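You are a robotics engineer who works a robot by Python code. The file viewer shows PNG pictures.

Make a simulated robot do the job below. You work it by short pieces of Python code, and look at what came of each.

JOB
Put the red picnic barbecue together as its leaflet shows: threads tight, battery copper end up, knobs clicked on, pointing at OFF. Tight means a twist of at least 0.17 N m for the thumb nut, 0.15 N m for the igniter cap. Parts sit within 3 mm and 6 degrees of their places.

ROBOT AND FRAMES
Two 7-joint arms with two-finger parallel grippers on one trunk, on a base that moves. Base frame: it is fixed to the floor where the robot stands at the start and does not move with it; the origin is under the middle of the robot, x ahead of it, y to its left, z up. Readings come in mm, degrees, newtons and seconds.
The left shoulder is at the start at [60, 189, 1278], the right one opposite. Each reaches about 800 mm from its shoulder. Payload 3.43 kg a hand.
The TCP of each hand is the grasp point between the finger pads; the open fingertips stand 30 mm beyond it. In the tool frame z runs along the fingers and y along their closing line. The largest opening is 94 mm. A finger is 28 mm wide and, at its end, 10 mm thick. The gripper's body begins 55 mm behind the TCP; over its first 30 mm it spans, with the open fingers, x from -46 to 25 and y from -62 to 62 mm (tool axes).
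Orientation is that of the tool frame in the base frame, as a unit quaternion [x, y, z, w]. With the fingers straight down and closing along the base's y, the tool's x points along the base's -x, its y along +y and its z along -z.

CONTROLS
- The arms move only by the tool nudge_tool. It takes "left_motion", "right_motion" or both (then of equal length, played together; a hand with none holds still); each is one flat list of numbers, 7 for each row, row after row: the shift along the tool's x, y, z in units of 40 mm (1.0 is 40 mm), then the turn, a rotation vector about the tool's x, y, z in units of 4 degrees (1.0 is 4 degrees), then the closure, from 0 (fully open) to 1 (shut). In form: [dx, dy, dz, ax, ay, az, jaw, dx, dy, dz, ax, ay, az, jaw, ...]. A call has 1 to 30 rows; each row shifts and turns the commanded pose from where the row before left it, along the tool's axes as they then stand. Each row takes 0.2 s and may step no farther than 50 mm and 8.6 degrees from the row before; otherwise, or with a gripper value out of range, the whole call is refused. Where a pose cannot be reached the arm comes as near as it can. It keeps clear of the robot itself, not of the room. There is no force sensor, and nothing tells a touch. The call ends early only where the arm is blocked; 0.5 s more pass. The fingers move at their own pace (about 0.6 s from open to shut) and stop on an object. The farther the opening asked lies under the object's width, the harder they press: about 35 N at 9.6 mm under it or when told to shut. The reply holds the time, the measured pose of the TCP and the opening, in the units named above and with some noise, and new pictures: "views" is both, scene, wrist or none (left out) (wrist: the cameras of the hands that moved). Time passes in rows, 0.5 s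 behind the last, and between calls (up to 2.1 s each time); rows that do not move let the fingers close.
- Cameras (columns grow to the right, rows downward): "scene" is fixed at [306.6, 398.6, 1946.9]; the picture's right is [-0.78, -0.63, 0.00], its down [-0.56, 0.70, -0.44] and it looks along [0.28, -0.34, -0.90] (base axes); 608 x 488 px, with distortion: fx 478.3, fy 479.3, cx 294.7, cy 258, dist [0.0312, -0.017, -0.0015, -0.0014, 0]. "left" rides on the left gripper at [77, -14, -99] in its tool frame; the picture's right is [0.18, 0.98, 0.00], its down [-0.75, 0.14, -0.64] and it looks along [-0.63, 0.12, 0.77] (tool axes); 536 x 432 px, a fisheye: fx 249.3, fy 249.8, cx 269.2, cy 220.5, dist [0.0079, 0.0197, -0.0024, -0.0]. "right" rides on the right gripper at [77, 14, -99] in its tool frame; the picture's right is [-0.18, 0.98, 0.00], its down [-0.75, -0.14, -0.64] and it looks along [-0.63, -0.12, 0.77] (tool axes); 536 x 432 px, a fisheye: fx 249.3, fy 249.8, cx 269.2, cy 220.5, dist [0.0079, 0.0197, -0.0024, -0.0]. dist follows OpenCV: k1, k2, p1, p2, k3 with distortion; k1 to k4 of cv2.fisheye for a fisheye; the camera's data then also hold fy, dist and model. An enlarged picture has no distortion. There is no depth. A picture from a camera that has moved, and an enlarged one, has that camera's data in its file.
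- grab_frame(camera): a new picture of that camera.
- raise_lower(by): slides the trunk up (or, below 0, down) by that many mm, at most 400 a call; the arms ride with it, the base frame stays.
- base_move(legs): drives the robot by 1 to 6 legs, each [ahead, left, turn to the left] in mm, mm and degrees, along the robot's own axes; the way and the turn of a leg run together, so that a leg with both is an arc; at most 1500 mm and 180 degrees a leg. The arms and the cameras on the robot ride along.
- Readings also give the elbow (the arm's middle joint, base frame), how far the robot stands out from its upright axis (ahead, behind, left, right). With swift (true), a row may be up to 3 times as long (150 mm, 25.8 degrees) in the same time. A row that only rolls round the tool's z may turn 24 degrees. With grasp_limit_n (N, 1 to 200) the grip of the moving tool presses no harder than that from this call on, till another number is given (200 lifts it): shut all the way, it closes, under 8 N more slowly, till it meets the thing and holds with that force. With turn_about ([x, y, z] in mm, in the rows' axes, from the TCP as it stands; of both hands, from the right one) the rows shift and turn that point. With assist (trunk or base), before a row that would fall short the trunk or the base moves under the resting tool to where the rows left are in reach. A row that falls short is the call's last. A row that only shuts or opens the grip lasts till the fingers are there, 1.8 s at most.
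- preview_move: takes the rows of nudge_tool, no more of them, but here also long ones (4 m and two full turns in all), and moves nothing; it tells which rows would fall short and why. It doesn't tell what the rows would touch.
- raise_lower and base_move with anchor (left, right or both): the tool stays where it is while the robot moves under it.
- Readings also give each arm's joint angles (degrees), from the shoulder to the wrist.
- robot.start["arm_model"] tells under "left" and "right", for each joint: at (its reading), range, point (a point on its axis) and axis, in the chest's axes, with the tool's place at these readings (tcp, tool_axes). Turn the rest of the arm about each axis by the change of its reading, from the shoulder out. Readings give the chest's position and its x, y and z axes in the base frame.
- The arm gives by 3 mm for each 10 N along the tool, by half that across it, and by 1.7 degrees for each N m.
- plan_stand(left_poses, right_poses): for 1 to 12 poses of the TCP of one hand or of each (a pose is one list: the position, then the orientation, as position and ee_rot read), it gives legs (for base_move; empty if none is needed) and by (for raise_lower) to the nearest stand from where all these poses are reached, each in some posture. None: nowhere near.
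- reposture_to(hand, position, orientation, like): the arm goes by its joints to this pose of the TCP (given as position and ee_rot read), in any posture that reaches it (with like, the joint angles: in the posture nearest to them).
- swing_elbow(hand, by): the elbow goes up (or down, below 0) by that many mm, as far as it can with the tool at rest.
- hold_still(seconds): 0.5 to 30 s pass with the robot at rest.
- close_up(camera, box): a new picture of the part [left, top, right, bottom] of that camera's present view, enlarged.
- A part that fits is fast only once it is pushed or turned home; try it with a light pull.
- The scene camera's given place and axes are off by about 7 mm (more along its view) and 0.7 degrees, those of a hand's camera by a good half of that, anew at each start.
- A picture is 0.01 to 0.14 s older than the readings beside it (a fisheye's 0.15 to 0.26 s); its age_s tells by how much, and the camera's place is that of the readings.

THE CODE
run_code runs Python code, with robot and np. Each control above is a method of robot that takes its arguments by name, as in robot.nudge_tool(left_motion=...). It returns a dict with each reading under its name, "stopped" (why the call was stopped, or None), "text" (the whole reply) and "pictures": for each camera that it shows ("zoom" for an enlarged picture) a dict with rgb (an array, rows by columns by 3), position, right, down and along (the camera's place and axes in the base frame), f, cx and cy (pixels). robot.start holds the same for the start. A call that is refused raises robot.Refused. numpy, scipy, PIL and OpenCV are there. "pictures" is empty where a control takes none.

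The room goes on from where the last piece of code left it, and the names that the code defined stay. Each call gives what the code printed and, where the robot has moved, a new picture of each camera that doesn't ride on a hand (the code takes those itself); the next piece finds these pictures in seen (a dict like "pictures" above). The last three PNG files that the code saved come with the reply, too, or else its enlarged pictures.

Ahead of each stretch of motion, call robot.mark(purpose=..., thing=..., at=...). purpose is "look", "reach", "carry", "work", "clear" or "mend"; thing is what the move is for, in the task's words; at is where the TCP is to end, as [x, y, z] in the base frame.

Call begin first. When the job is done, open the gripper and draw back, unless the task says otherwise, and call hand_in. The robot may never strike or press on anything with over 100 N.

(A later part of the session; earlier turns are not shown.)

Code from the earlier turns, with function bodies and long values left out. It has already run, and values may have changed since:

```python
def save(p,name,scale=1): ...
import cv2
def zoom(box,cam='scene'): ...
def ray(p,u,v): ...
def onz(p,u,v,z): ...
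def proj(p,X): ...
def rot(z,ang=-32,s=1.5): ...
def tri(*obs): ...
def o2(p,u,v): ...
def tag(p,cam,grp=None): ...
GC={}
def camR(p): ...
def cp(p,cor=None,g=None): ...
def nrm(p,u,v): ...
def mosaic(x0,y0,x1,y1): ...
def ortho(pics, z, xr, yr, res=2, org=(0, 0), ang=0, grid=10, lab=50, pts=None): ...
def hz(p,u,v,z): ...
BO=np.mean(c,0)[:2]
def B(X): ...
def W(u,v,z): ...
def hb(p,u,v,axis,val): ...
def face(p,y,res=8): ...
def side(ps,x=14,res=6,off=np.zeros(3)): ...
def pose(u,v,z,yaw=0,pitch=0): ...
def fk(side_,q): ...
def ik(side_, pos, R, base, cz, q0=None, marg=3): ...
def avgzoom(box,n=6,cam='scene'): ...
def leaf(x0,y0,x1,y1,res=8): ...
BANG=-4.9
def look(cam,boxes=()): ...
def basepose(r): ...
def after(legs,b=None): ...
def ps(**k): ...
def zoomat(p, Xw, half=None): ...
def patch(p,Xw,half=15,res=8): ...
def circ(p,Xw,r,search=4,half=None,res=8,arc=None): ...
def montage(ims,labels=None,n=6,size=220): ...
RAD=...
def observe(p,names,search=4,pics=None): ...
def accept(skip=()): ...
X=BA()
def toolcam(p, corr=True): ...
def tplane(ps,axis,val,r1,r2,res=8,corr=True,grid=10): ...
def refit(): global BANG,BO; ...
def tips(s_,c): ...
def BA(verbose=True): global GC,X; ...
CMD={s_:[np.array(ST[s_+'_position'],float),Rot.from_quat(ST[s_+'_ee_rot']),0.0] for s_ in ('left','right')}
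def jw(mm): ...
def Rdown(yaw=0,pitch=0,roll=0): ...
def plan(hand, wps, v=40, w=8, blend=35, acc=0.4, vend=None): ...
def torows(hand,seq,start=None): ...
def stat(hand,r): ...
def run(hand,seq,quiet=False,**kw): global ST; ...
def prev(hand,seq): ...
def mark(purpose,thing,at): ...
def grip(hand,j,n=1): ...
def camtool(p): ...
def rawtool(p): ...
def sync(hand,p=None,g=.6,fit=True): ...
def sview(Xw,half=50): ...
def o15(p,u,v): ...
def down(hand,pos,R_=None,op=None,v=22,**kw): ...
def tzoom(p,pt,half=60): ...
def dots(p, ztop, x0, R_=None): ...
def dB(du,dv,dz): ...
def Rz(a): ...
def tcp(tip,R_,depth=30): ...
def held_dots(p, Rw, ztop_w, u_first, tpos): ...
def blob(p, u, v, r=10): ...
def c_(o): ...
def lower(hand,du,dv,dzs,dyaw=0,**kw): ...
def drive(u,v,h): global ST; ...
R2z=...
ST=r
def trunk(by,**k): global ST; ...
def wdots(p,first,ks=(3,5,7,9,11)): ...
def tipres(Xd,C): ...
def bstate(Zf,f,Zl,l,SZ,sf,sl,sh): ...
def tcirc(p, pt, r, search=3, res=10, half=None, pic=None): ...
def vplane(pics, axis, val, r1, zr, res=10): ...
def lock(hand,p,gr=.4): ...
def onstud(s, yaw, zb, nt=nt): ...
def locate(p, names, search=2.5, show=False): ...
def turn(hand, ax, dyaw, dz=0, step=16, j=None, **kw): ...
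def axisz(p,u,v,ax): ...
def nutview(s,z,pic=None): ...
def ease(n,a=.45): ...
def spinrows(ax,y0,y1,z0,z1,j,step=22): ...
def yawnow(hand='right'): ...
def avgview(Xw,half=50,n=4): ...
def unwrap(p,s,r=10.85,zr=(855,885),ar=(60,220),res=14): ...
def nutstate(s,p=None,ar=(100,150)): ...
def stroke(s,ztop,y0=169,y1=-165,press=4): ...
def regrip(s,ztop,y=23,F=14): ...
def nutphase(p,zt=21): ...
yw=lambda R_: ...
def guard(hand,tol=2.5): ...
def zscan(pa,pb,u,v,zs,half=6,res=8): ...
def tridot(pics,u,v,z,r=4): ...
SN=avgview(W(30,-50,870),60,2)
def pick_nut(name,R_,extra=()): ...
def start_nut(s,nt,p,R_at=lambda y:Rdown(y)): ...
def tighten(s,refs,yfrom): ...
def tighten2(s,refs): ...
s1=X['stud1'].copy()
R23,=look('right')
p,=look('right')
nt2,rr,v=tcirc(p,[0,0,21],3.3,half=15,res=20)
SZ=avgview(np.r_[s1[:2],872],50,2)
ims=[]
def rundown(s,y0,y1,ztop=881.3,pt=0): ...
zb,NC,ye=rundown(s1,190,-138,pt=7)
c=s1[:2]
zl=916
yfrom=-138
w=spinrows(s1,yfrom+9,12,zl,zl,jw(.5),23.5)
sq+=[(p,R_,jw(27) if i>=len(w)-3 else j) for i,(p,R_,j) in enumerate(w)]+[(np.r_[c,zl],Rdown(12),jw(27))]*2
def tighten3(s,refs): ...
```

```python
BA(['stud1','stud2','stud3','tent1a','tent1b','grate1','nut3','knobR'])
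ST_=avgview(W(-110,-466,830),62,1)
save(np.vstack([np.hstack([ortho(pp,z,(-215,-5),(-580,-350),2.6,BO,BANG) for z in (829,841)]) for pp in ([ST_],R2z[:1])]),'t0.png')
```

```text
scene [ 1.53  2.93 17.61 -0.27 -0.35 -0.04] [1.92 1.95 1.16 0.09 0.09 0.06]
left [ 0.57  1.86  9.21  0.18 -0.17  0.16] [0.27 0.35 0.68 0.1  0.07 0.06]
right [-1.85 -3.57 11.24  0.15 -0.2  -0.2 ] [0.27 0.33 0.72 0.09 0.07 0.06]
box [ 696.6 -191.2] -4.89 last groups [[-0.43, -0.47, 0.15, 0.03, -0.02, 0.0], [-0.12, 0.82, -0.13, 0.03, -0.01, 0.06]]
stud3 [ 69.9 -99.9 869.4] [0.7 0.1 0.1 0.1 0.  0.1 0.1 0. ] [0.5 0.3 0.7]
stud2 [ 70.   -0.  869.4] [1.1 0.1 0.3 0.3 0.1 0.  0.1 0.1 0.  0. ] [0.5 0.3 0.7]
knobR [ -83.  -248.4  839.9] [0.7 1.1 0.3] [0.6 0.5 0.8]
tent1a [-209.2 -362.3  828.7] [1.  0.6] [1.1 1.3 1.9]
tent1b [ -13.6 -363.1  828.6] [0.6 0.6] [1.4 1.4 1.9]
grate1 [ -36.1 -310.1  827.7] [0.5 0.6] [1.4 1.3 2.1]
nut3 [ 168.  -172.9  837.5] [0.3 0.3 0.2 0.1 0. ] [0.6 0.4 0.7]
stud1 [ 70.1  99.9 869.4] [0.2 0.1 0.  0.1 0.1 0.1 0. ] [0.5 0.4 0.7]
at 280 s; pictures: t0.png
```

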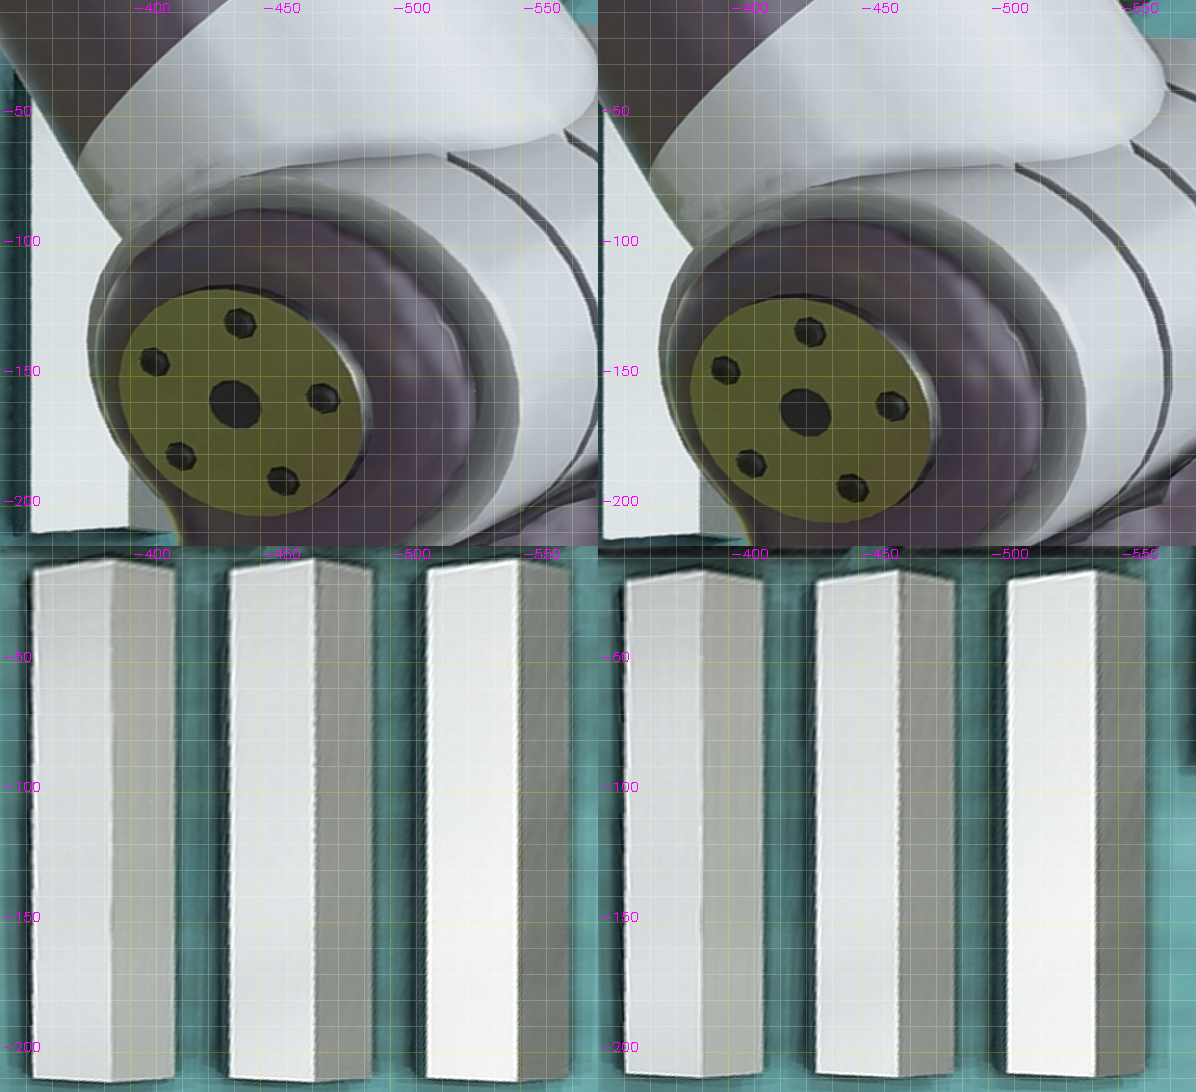

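```python
c=s1[:2];mark('clear','thumb nut',np.r_[c,965])
run('right',[(np.r_[c,898],Rdown(-19),jw(26)),(np.r_[c,899],Rdown(-13),jw(26))],grasp_limit_n=200,quiet=True)
TV=[-390,-465.8,-541.6];TU=-112;ZTAB=820.7
mark('reach','heat tent',W(TU,TV[0],852.7))
sq=plan('right',[(np.r_[c,968],Rdown(-3),None),(W(-75,-290,968),Rdown(0),None),(W(TU,TV[0],935),None,None),(W(TU,TV[0],890),None,None)],blend=[20,40,15],v=44,vend=.3)
sq=[(p,Q,jw(26) if i<3 else jw(66)) for i,(p,Q,j) in enumerate(sq)]
r=prev('right',sq+[(W(TU,TV[0],852.7),Rdown(0),1)]);assert 'every row is in reach' in r['text']
run('right',sq)
R24,=look('right');save(R24,'t0.png',1.5)
ZT=zoomat(R24,W(-70,TV[0],830),130)
save(ortho([ZT],829,(-190,0),(-450,-340),6,BO,BANG),'t1.png')
```

```text
18 rows: every row is in reach
t=285.1 right at [-110.5 -393.1  889.5] err [ 1.5 -3.1 -0.5] rot [-0.1   0.23  0.19] open 65.7 q [102.6, 40.6, 39.1, 82.4, -0.7, 18.0, -44.1] chest z 1226.1
at 285 s; pictures: scene, t0.png, t1.png
```

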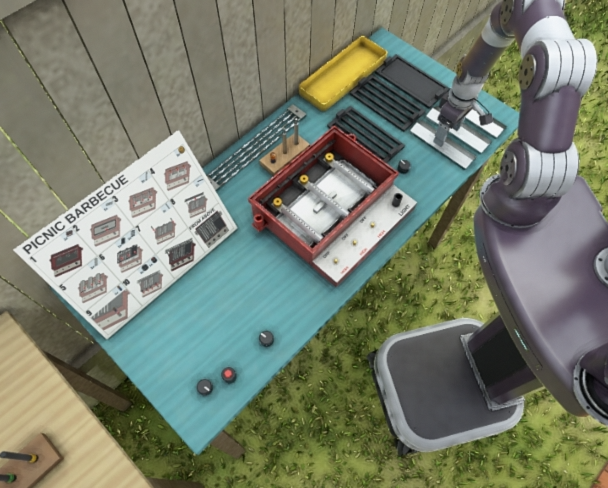

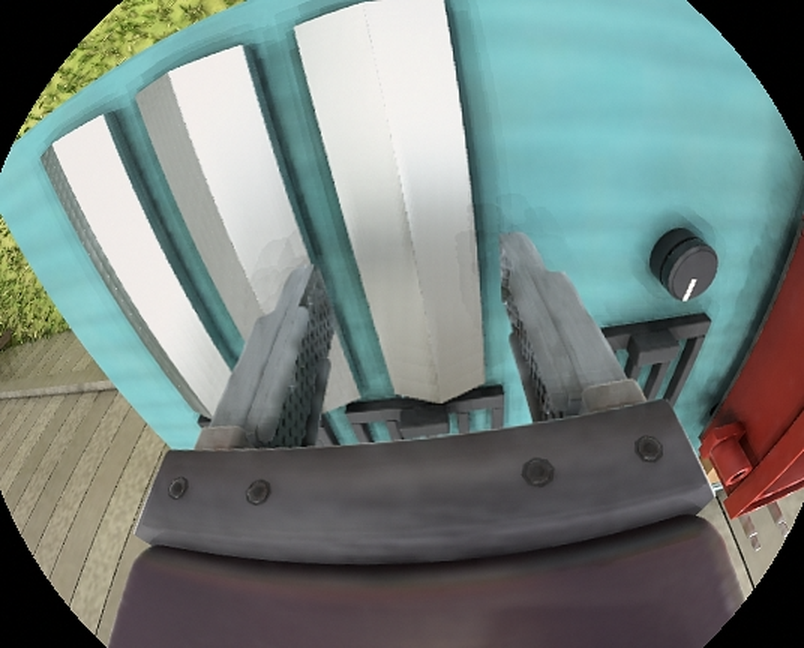

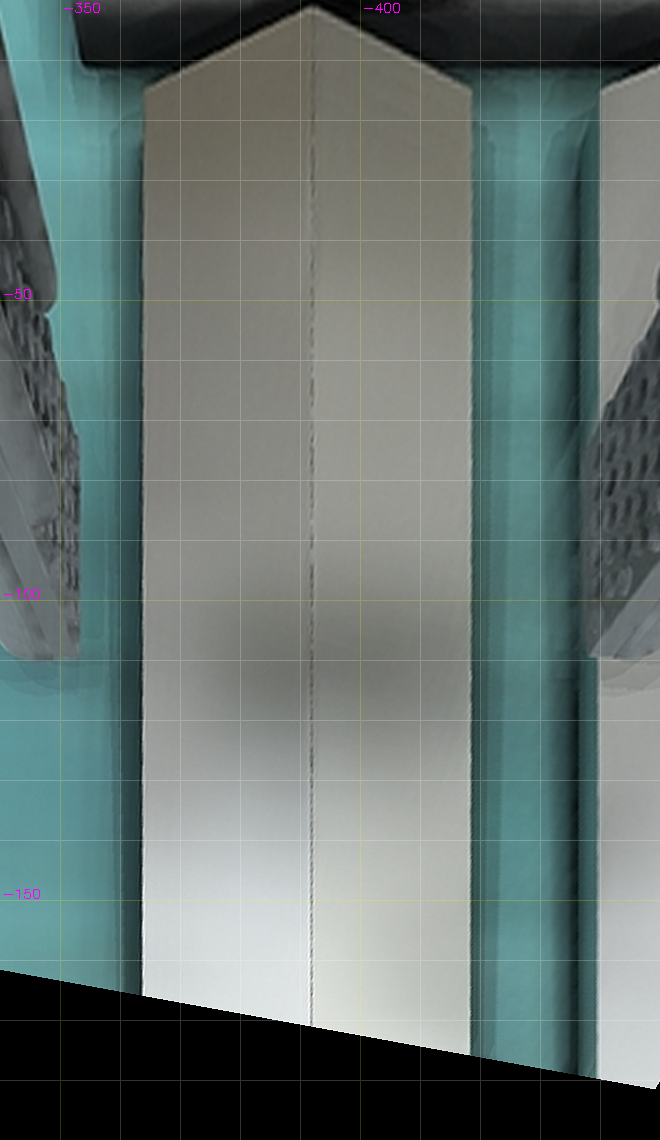

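```python
lock('right',R24,.3)
down('right',W(-112.5,-391.1,852.9),Rdown(0),62,quiet=True);guard('right')
run('right',grip('right',1),grasp_limit_n=12)
def tent_in_hand(p,zt=24):
    z=tzoom(p,[-60,0,zt],110);return tplane([z,],2,zt,(-110,40),(-40,40),7),z
p,=look('right');im0,_=tent_in_hand(p);save(im0,'t0.png')
assert 52<ST['right_opening']<58
```

```text
lock [ 0.46 -2.53 -0.18] [-0.01  0.07  0.06]
t=287.2 right at [-112.  -390.6  852.4] err [ 0.5  0.5 -0.5] rot [0.01 0.34 0.19] open 55.0 q [102.6, 46.9, 39.8, 78.4, -0.8, 15.2, -44.1] chest z 1226.2
at 287 s; pictures: scene, t0.png
```

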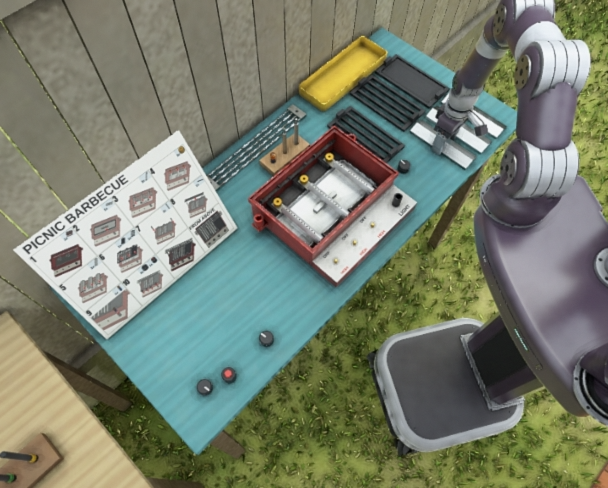

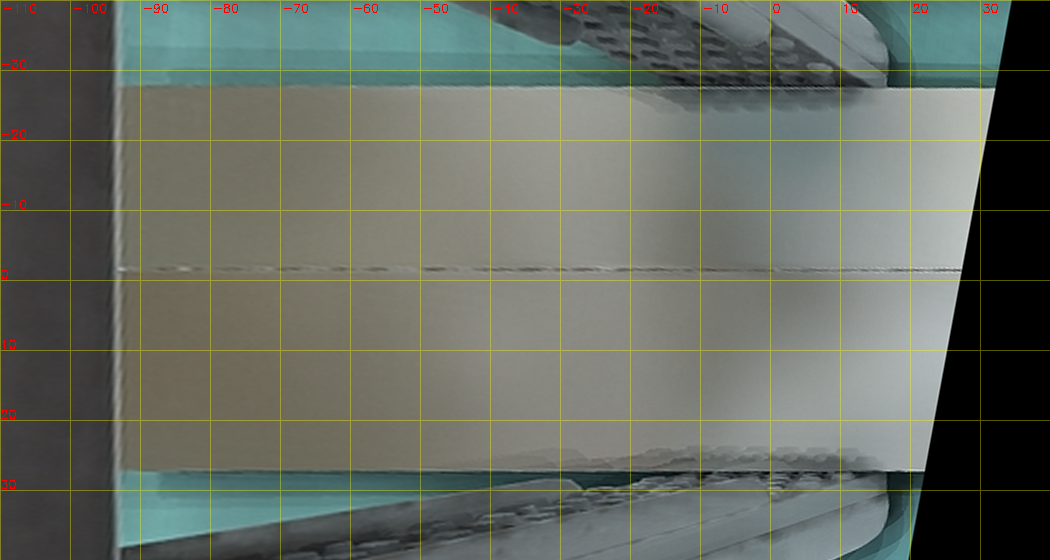

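```python
def carry_tent(v):
    mark('carry','heat tent',W(0,v,914))
    p0=CMD['right'][0];b=B(p0)
    sq=plan('right',[(W(b[0],b[1],965),None,None),(W(0,v,965),Rdown(0),None),(W(0,v,946),None,None)],blend=[30,10],v=36,vend=.3)
    r=prev('right',sq);assert 'every row is in reach' in r['text']
    run('right',sq);assert 52<ST['right_opening']<58
    p,=look('right');S_=avgview(W(0,v,920),55,1)
    return p,S_
def tent_ims(p,S_,v,z):
    return np.vstack([np.hstack([ortho([q],z,ur,(v-40,v+40),7,BO,BANG) for ur in ((80,120),(-120,-80))]) for q in (S_,p)])
R25,S_=carry_tent(100)
tp,tR=locate(R25,['top2','top3'],3,True)
save(R25,'t0.png',1.5);save(np.vstack([tent_ims(R25,S_,100,tp[2]-24),]),'t1.png')
```

```text
20 rows: every row is in reach
t=291.7 right at [7.000e-01 1.003e+02 9.452e+02] err [ 0.7  0.3 -0.8] rot [-0.   -0.11  0.19] open 55.0 q [27.7, 41.9, 30.3, 75.3, 0.1, 32.4, 30.1] chest z 1226.1 
located [  1.83  93.25 938.06] cmd [ -0. 100. 946.] res [0.19 0.14] ['r3.2', 'r3.3']
at 292 s; pictures: scene, loc.png, t0.png, t1.png
```

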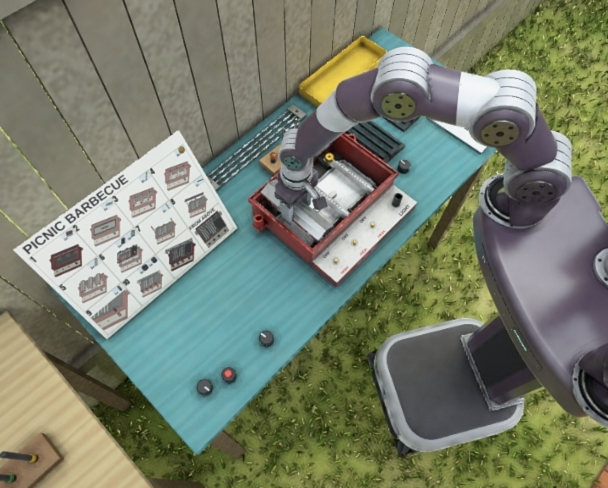

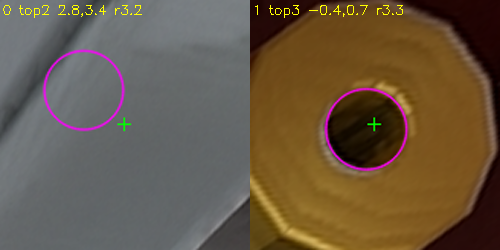

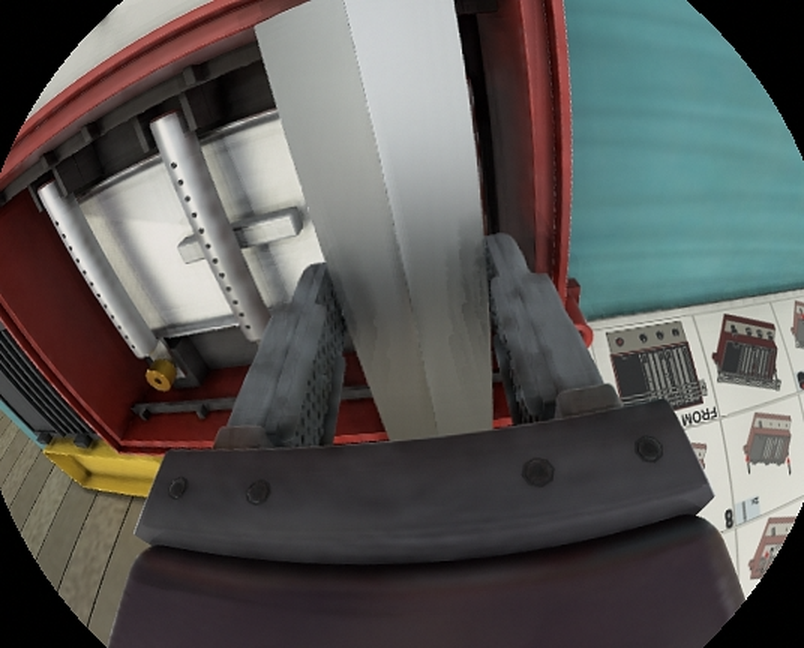

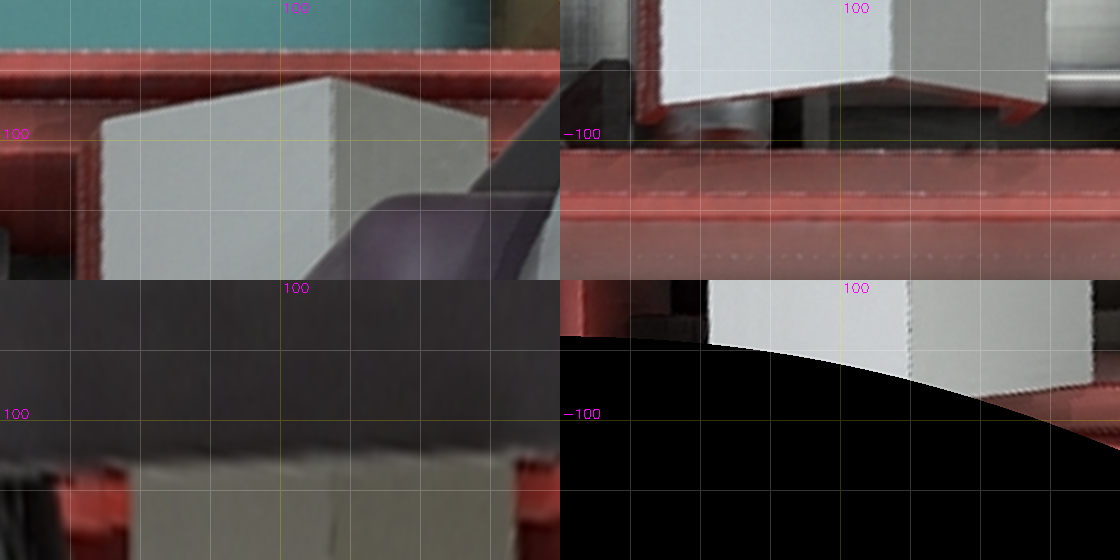

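```python
GC.pop(R25['grp'])
for nm,u,v in (('d3a',27.4,-100.9),('d3b',-54.3,-100.9),('d2a',27.7,-.7),('d2b',-54,-.3),('d1a',27.7,99.3),('d1b',-54,99.7)):
    X[nm]=W(u,v,875.9);RAD[nm]=1.55
Sd=[avgview(W(0,-100,876),50,1)]
for nm in ('d3a','d3b'): X[nm]=circ(Sd[0],X[nm],1.55,2)[0];print(nm,B(X[nm]).round(1))
for nm in ('d2a','d2b'): X[nm]=circ(SN,X[nm],1.55,2)[0];print(nm,B(X[nm]).round(1))
tp,tR=locate(R25,['top3','d3a','d3b','d2b'],2,True);print(np.degrees((tR*Rdown(0).inv()).as_rotvec()).round(2))
save(tent_ims(R25,S_,100,tp[2]-23.9),'t1.png')
```

```text
d3a [  27.5 -100.8  875.9]
d3b [ -53.5 -100.6  875.9]
d2a [ 2.780e+01 -6.000e-01  8.759e+02]
d2b [-5.320e+01 -1.000e-01  8.759e+02]
located [-6.3000e-01  1.0113e+02  9.4600e+02] cmd [ -0. 100. 946.] res [0.09 0.11 0.04 0.05] ['r3.3', 'r1.6', 'r1.6', 'r1.6']
[0.03 0.01 0.16]
at 292 s; pictures: loc.png, t1.png
```

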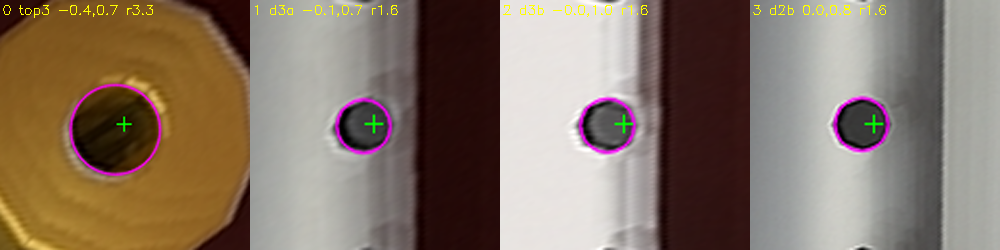

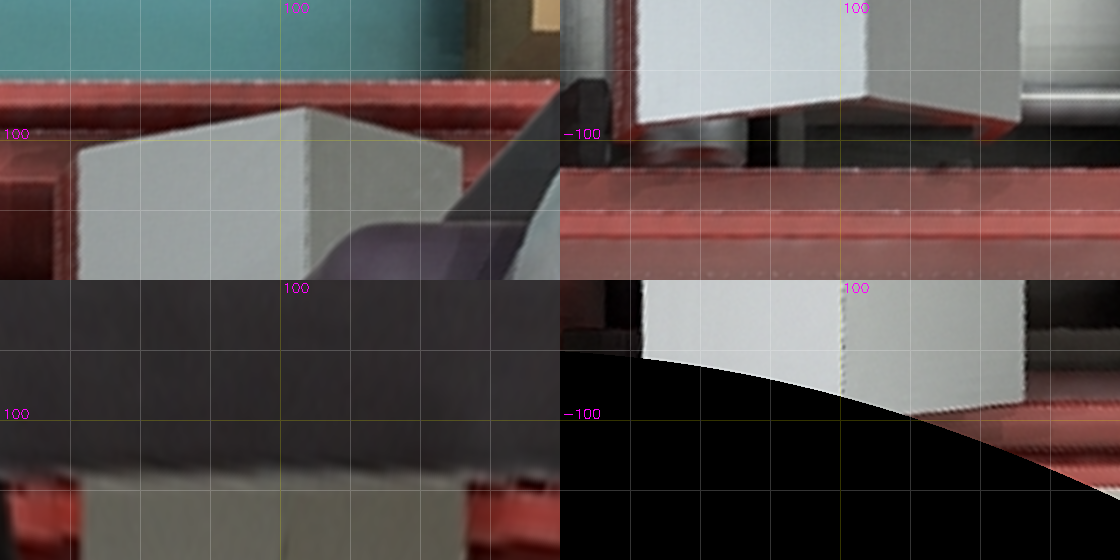

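```python
lower('right',-.4,-1.2,[4,13,22,28,31,32.2]);guard('right',2)
def next_tent(vfrom,vt):
    mark('clear','heat tent',W(0,vfrom,960))
    run('right',grip('right',jw(63)),grasp_limit_n=200,quiet=True)
    mark('reach','heat tent',W(TU,vt,852.9))
    sq=plan('right',[(W(0,vfrom,966),None,None),(W(-70,-290,966),Rdown(0),None),(W(TU,vt,935),None,None),(W(TU,vt,890),None,None)],blend=[20,40,15],v=44,vend=.3)
    sq=[(p,Q,jw(63)) for p,Q,j in sq]
    r=prev('right',sq+[(W(TU,vt,852.7),Rdown(0),1)]);assert 'every row is in reach' in r['text']
    run('right',sq)
    p,=look('right');ZT=zoomat(p,W(-70,vt,830),130)
    im=ortho([ZT],829,(-160,0),(vt-50,vt+50),6,BO,BANG);save(im,'t1.png')
    S_=avgview(W(0,vfrom,890),55,1);save(ortho([S_],890.3,(-120,120),(vfrom-50,vfrom+50),4,BO,BANG),'t0.png')
    return p,ZT
R26,ZT=next_tent(100,TV[1])
```

```text
t=293.2 right at [-1.000e-01  1.003e+02  9.142e+02] err [0.3 1.5 0.4] rot [0.   0.   0.19] open 55.0 q [27.8, 46.4, 31.0, 72.7, 0.2, 29.9, 30.0] chest z 1226.2 
19 rows: every row is in reach
t=298.6 right at [-111.  -465.2  889.4] err [ 1.   0.6 -0.6] rot [ 0.11 -0.    0.19] open 62.8 q [109.4, 49.2, 32.2, 71.6, -0.1, 27.1, -51.4] chest z 1226.6
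at 299 s; pictures: scene, t1.png, t0.png
```

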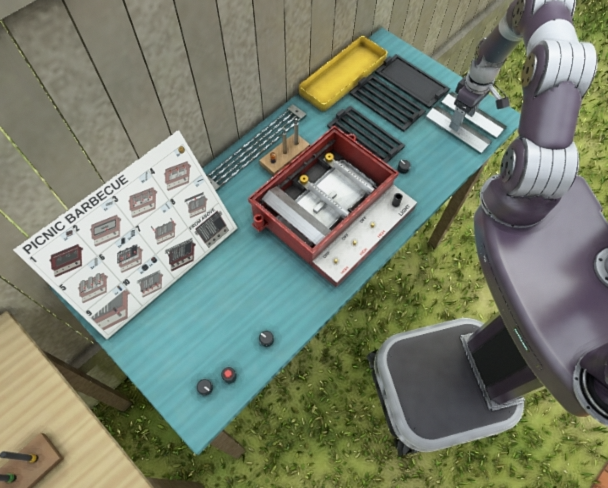

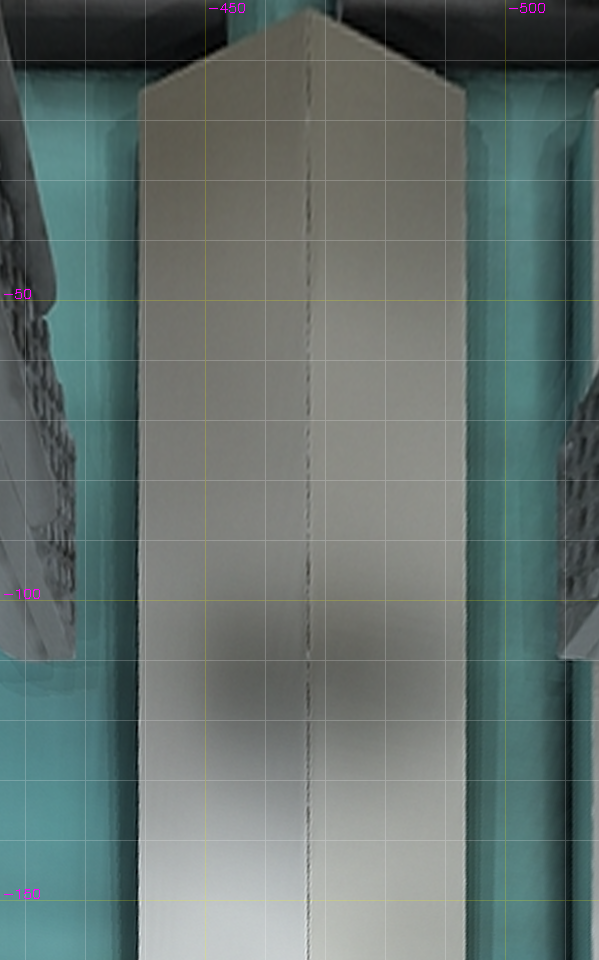

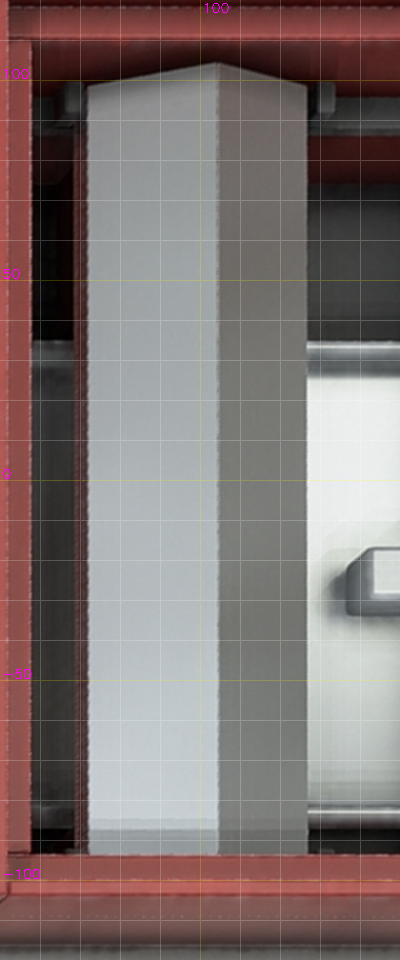

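```python
import inspect
lock('right',R26,.3)
down('right',W(-112.5,-466.2,852.9),Rdown(0),62,quiet=True); guard('right')
run('right',grip('right',1),grasp_limit_n=12)
assert 52<ST['right_opening']<58
p,S_=carry_tent(0)
tp,tR=locate(p,['top3','d3a','d3b'],2,True)
save(tent_ims(p,S_,0,tp[2]-23.9),'t.png');save(p,'p.png',2)
```

```text
lock [ 0.59  0.07 -0.88] [0.01 0.02 0.04]
t=300.8 right at [-112.1 -466.4  852.3] err [ 0.4 -0.2 -0.6] rot [0.23 0.1  0.19] open 54.6 q [109.6, 55.4, 32.2, 67.5, 0.0, 25.2, -51.7] chest z 1226.6 
19 rows: every row is in reach
t=305.6 right at [-1.000e-01  1.400e+00  9.461e+02] err [-0.1  1.4  0.1] rot [-0.1   0.23  0.19] open 54.6 q [40.0, 34.8, 35.1, 84.1, 0.2, 26.1, 17.7] chest z 1226.4 
located [5.6000e-01 4.9000e-01 9.4429e+02] cmd [  0.   0. 946.] res [1.86 1.21 0.04] ['r3.4', 'r1.6', 'r1.6']
at 306 s; pictures: scene, loc.png, t.png, p.png
```

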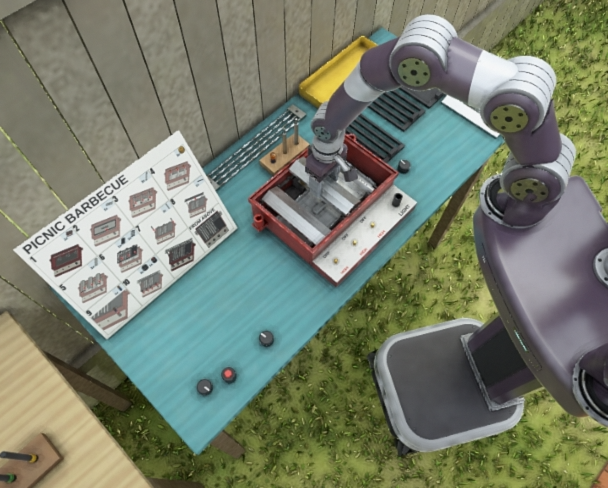

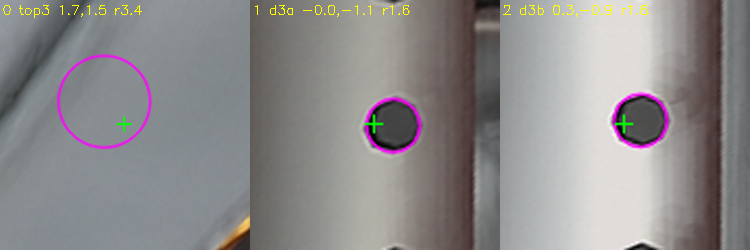

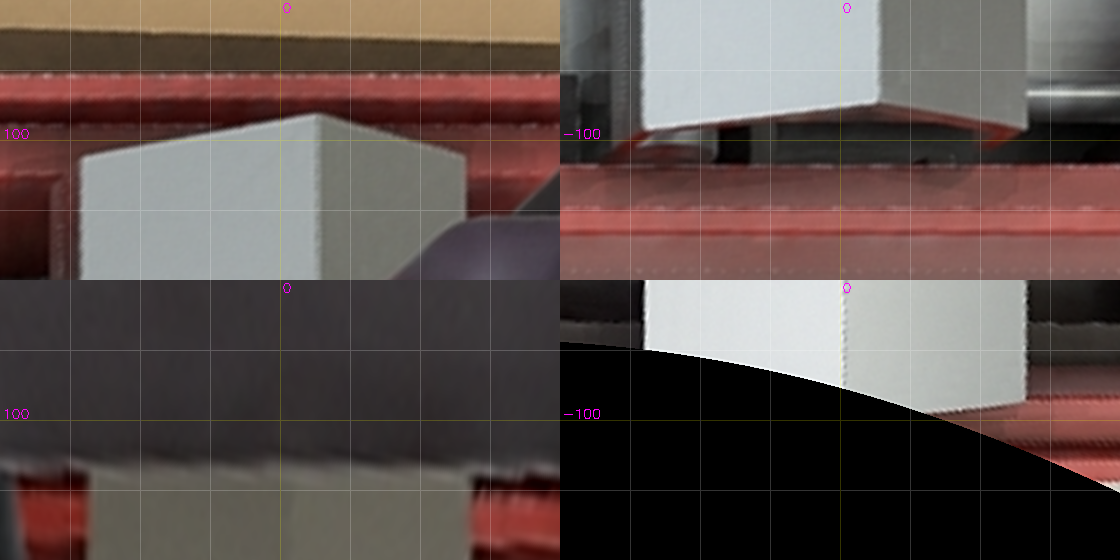

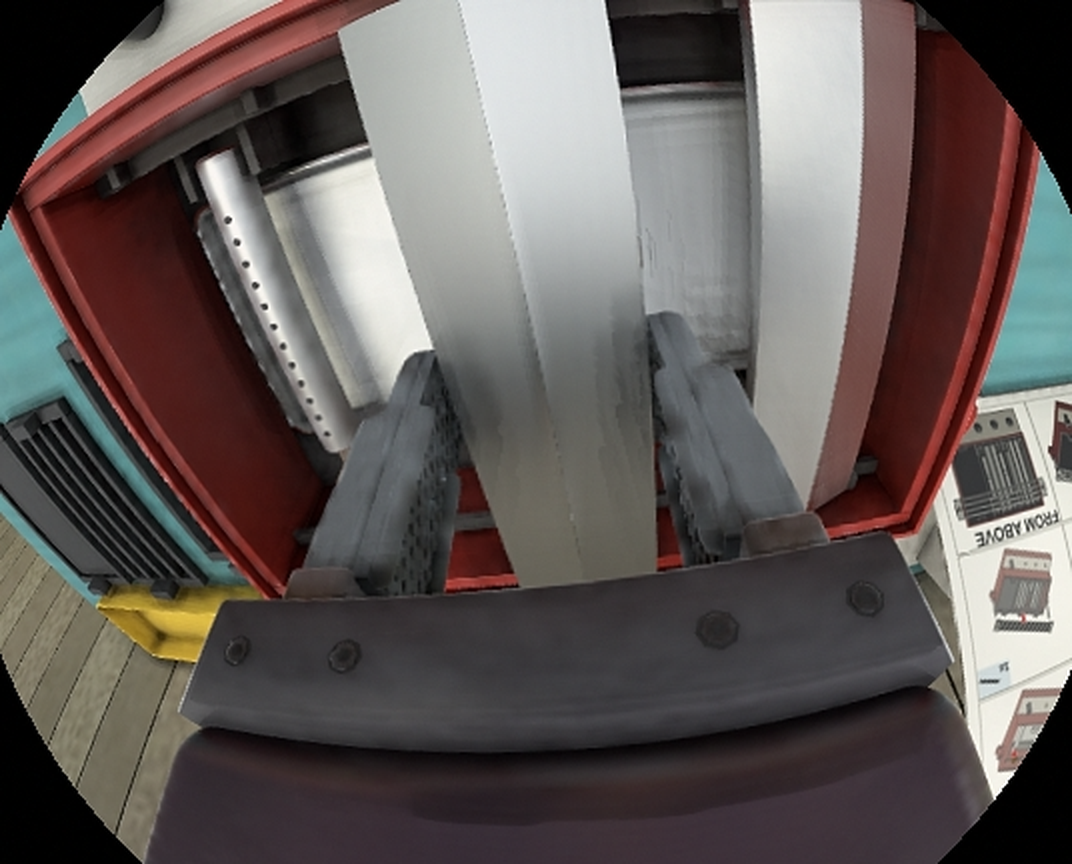

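```python
GC.pop(p['grp'],None)
tp,tR=locate(p,['d3a','d3b'],2,True)
save(tent_ims(p,S_,0,tp[2]-23.9),'t.png')
save(np.hstack([ortho([p],890,(-110,-70),(-45,45),6,BO,BANG),ortho([S_],890,(70,110),(-45,45),6,BO,BANG)]),'t1.png')
```

```text
located [-4.0000e-02  2.4400e+00  9.4654e+02] cmd [  0.   0. 946.] res [0.05 0.05] ['r1.6', 'r1.6']
at 306 s; pictures: loc.png, t.png, t1.png
```

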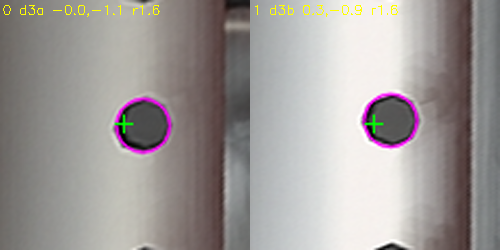

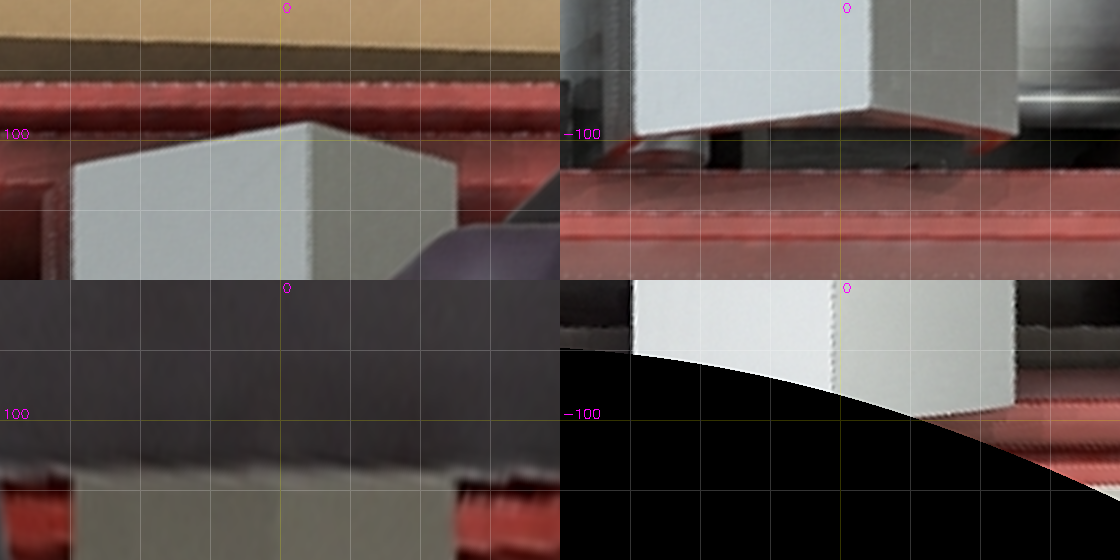

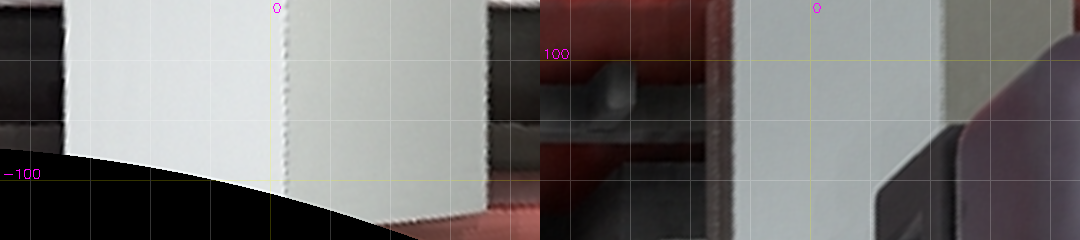

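```python
lower('right',.3,-2.1,[4,13,22,28,31,32.4])
p,=look('right');tp,tR=locate(p,['d3a','d3b'],2,True);S_=avgview(W(0,0,890),55,1)
save(tent_ims(p,S_,0,tp[2]-23.9),'t.png');save(p,'p.png',2)
```

```text
t=307.0 right at [ 1.000e-01 -2.500e+00  9.147e+02] err [-0.2 -0.4  1.1] rot [-0.1   0.23  0.19] open 54.6 q [40.4, 39.5, 36.0, 81.3, 0.2, 23.3, 17.3] chest z 1226.4 
located [ 1.8000e-01 -6.7000e-01  9.1588e+02] cmd [ 3.000e-01 -2.100e+00  9.136e+02] res [0.03 0.02] ['r1.6', 'r1.6']
at 307 s; pictures: scene, loc.png, t.png, p.png
```

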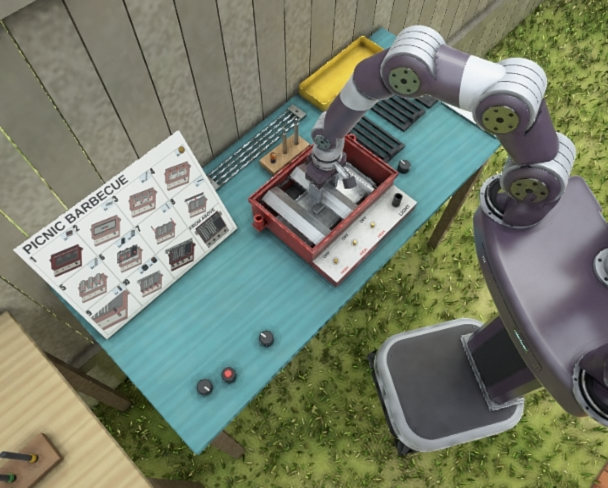

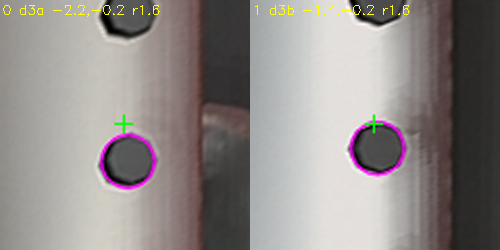

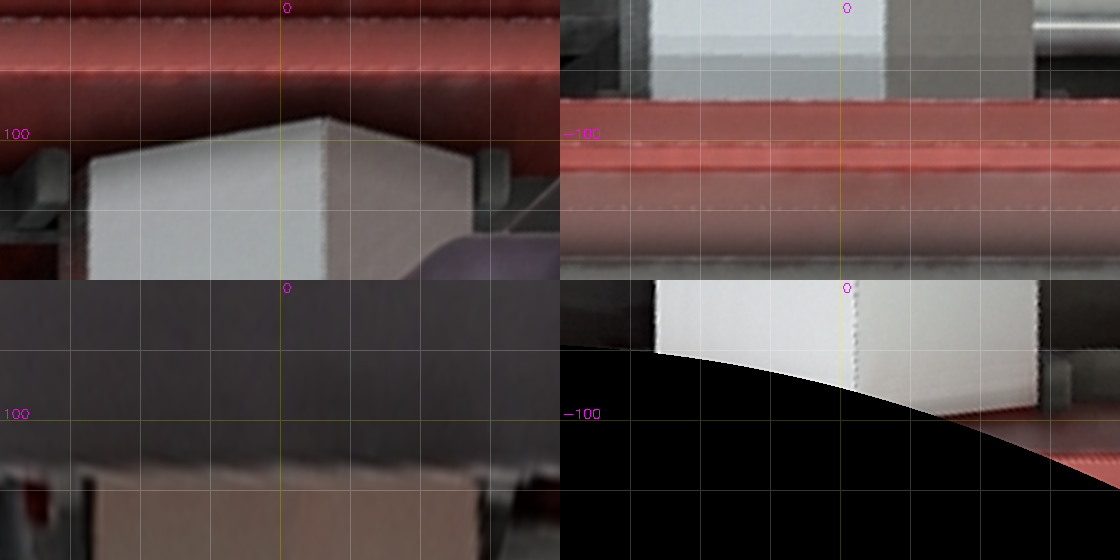

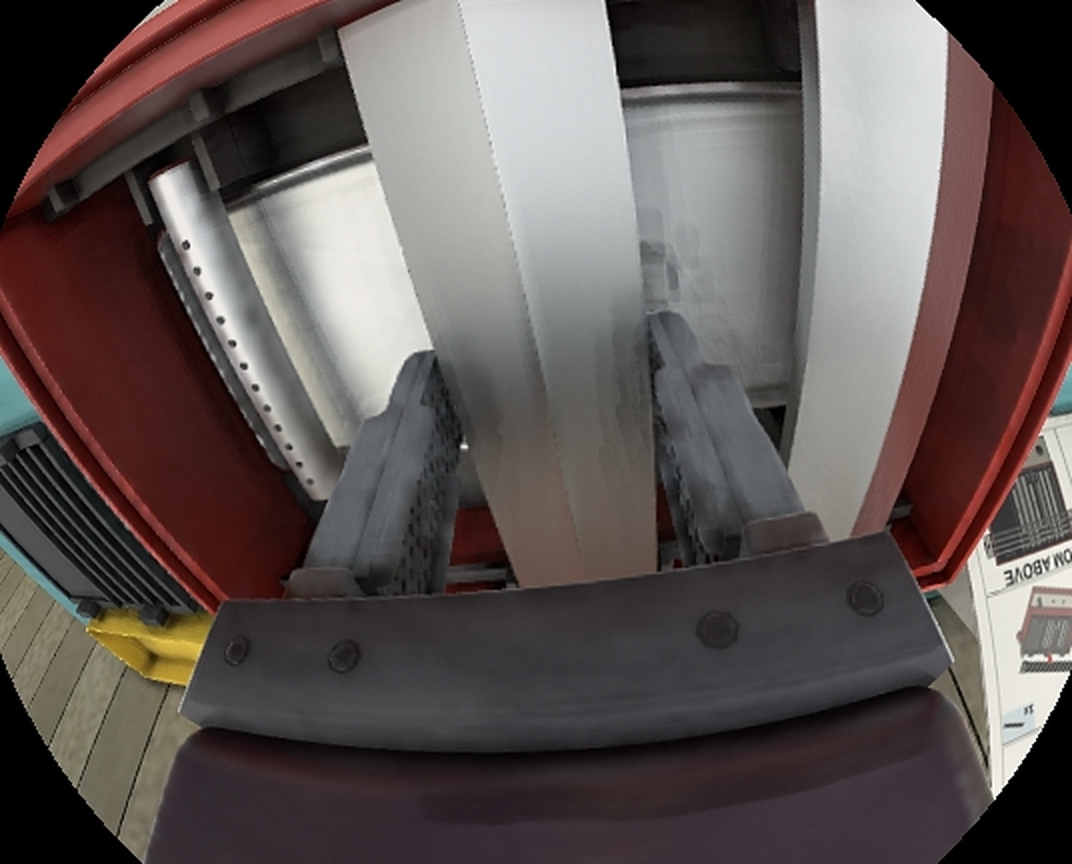

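```python
R27,ZT=next_tent(0,TV[2]);save(R27,'p.png',2)
```

```text
18 rows: every row is in reach
t=311.6 right at [-113.6 -542.2  890.4] err [-1.6 -0.6  0.4] rot [0.01 0.23 0.19] open 62.9 q [115.1, 61.1, 23.0, 57.1, -0.2, 38.9, -57.1] chest z 1225.5
at 312 s; pictures: scene, t1.png, t0.png, p.png
```

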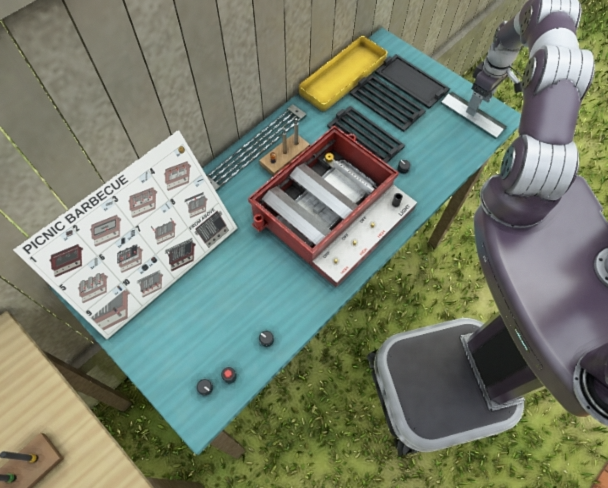

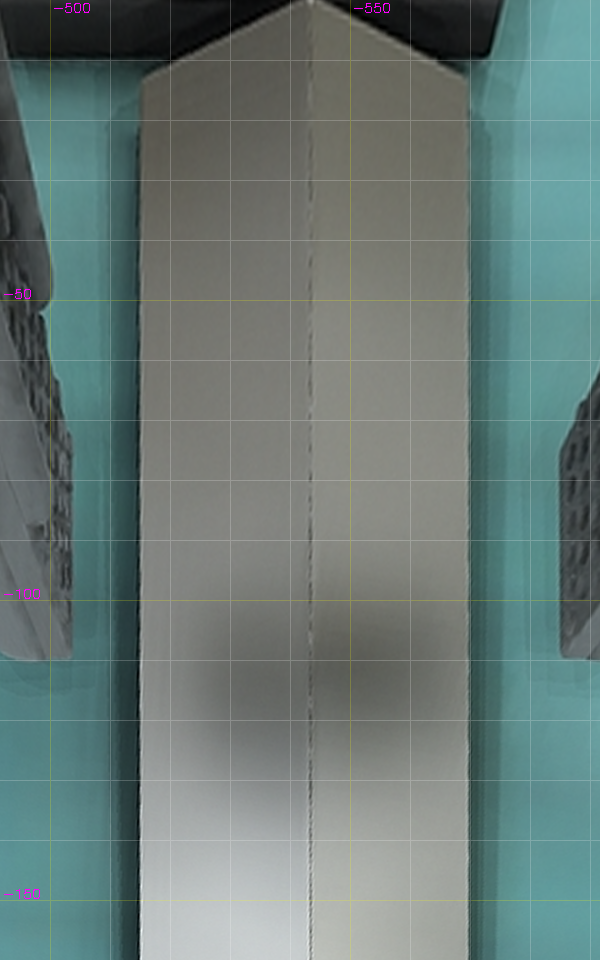

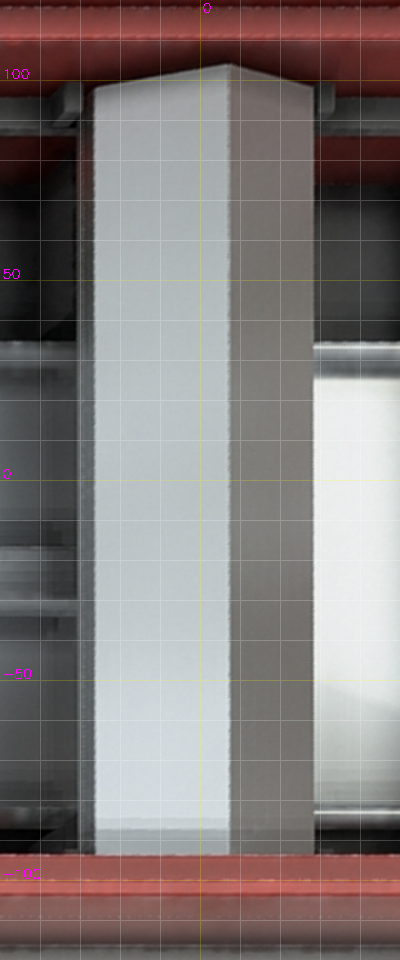

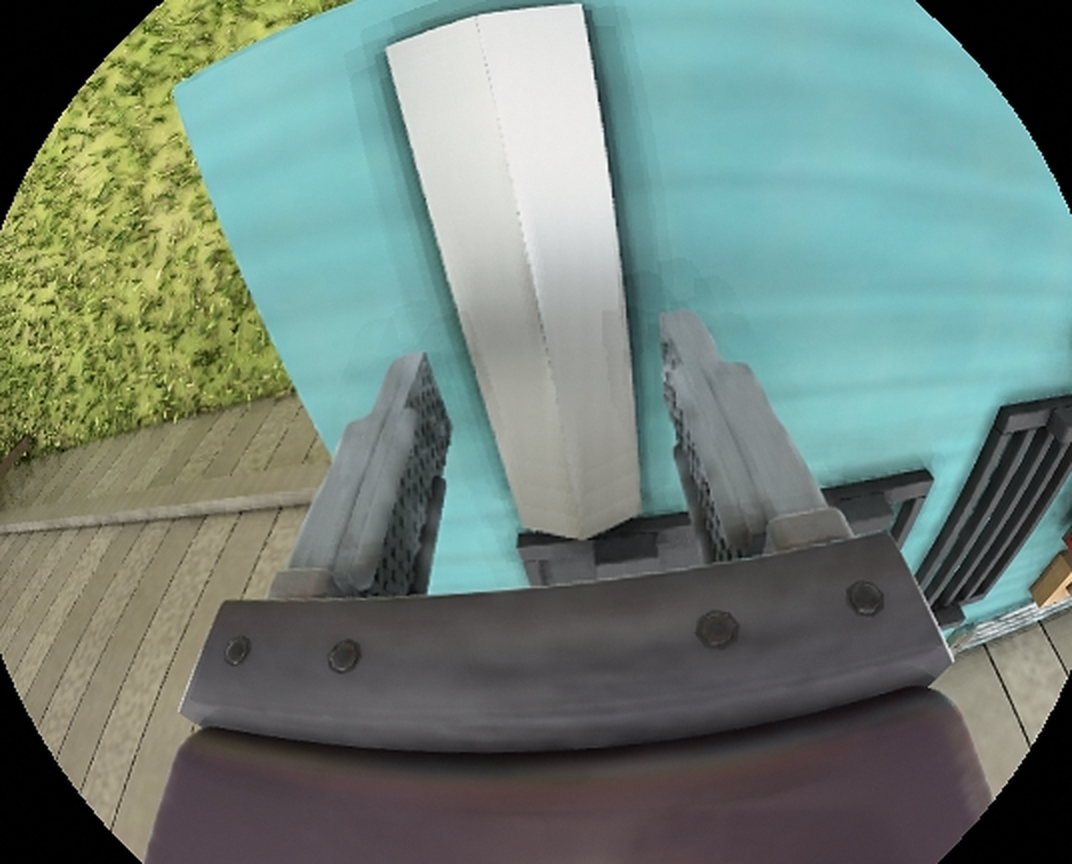

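```python
Zn=zoomat(R27,W(-200,-542,829),50)
save(np.hstack([ortho([Zn],829,(-230,-180),(-590,-495),6,BO,BANG),ortho([ZT],829,(-40,10),(-590,-495),6,BO,BANG)]),'t1.png')
SG1=avgview(W(80,-260,830),50,3);SG2=avgview(W(107,-400,830),50,3);SG3=avgview(W(107,-520,830),50,3)
SRL=avgview(W(270,110,830),45,3);SRR=avgview(W(272,-120,830),45,3);SP=avgview(W(185,-45,890),35,3);SBX=avgview(W(0,0,900),85,3)
save(ortho([SG3,SG2,SG1],828,(-60,240),(-600,-180),3,BO,BANG),'t0.png')
save(SG1,'p.png',1)
```

```text
at 312 s; pictures: t1.png, t0.png, p.png
```

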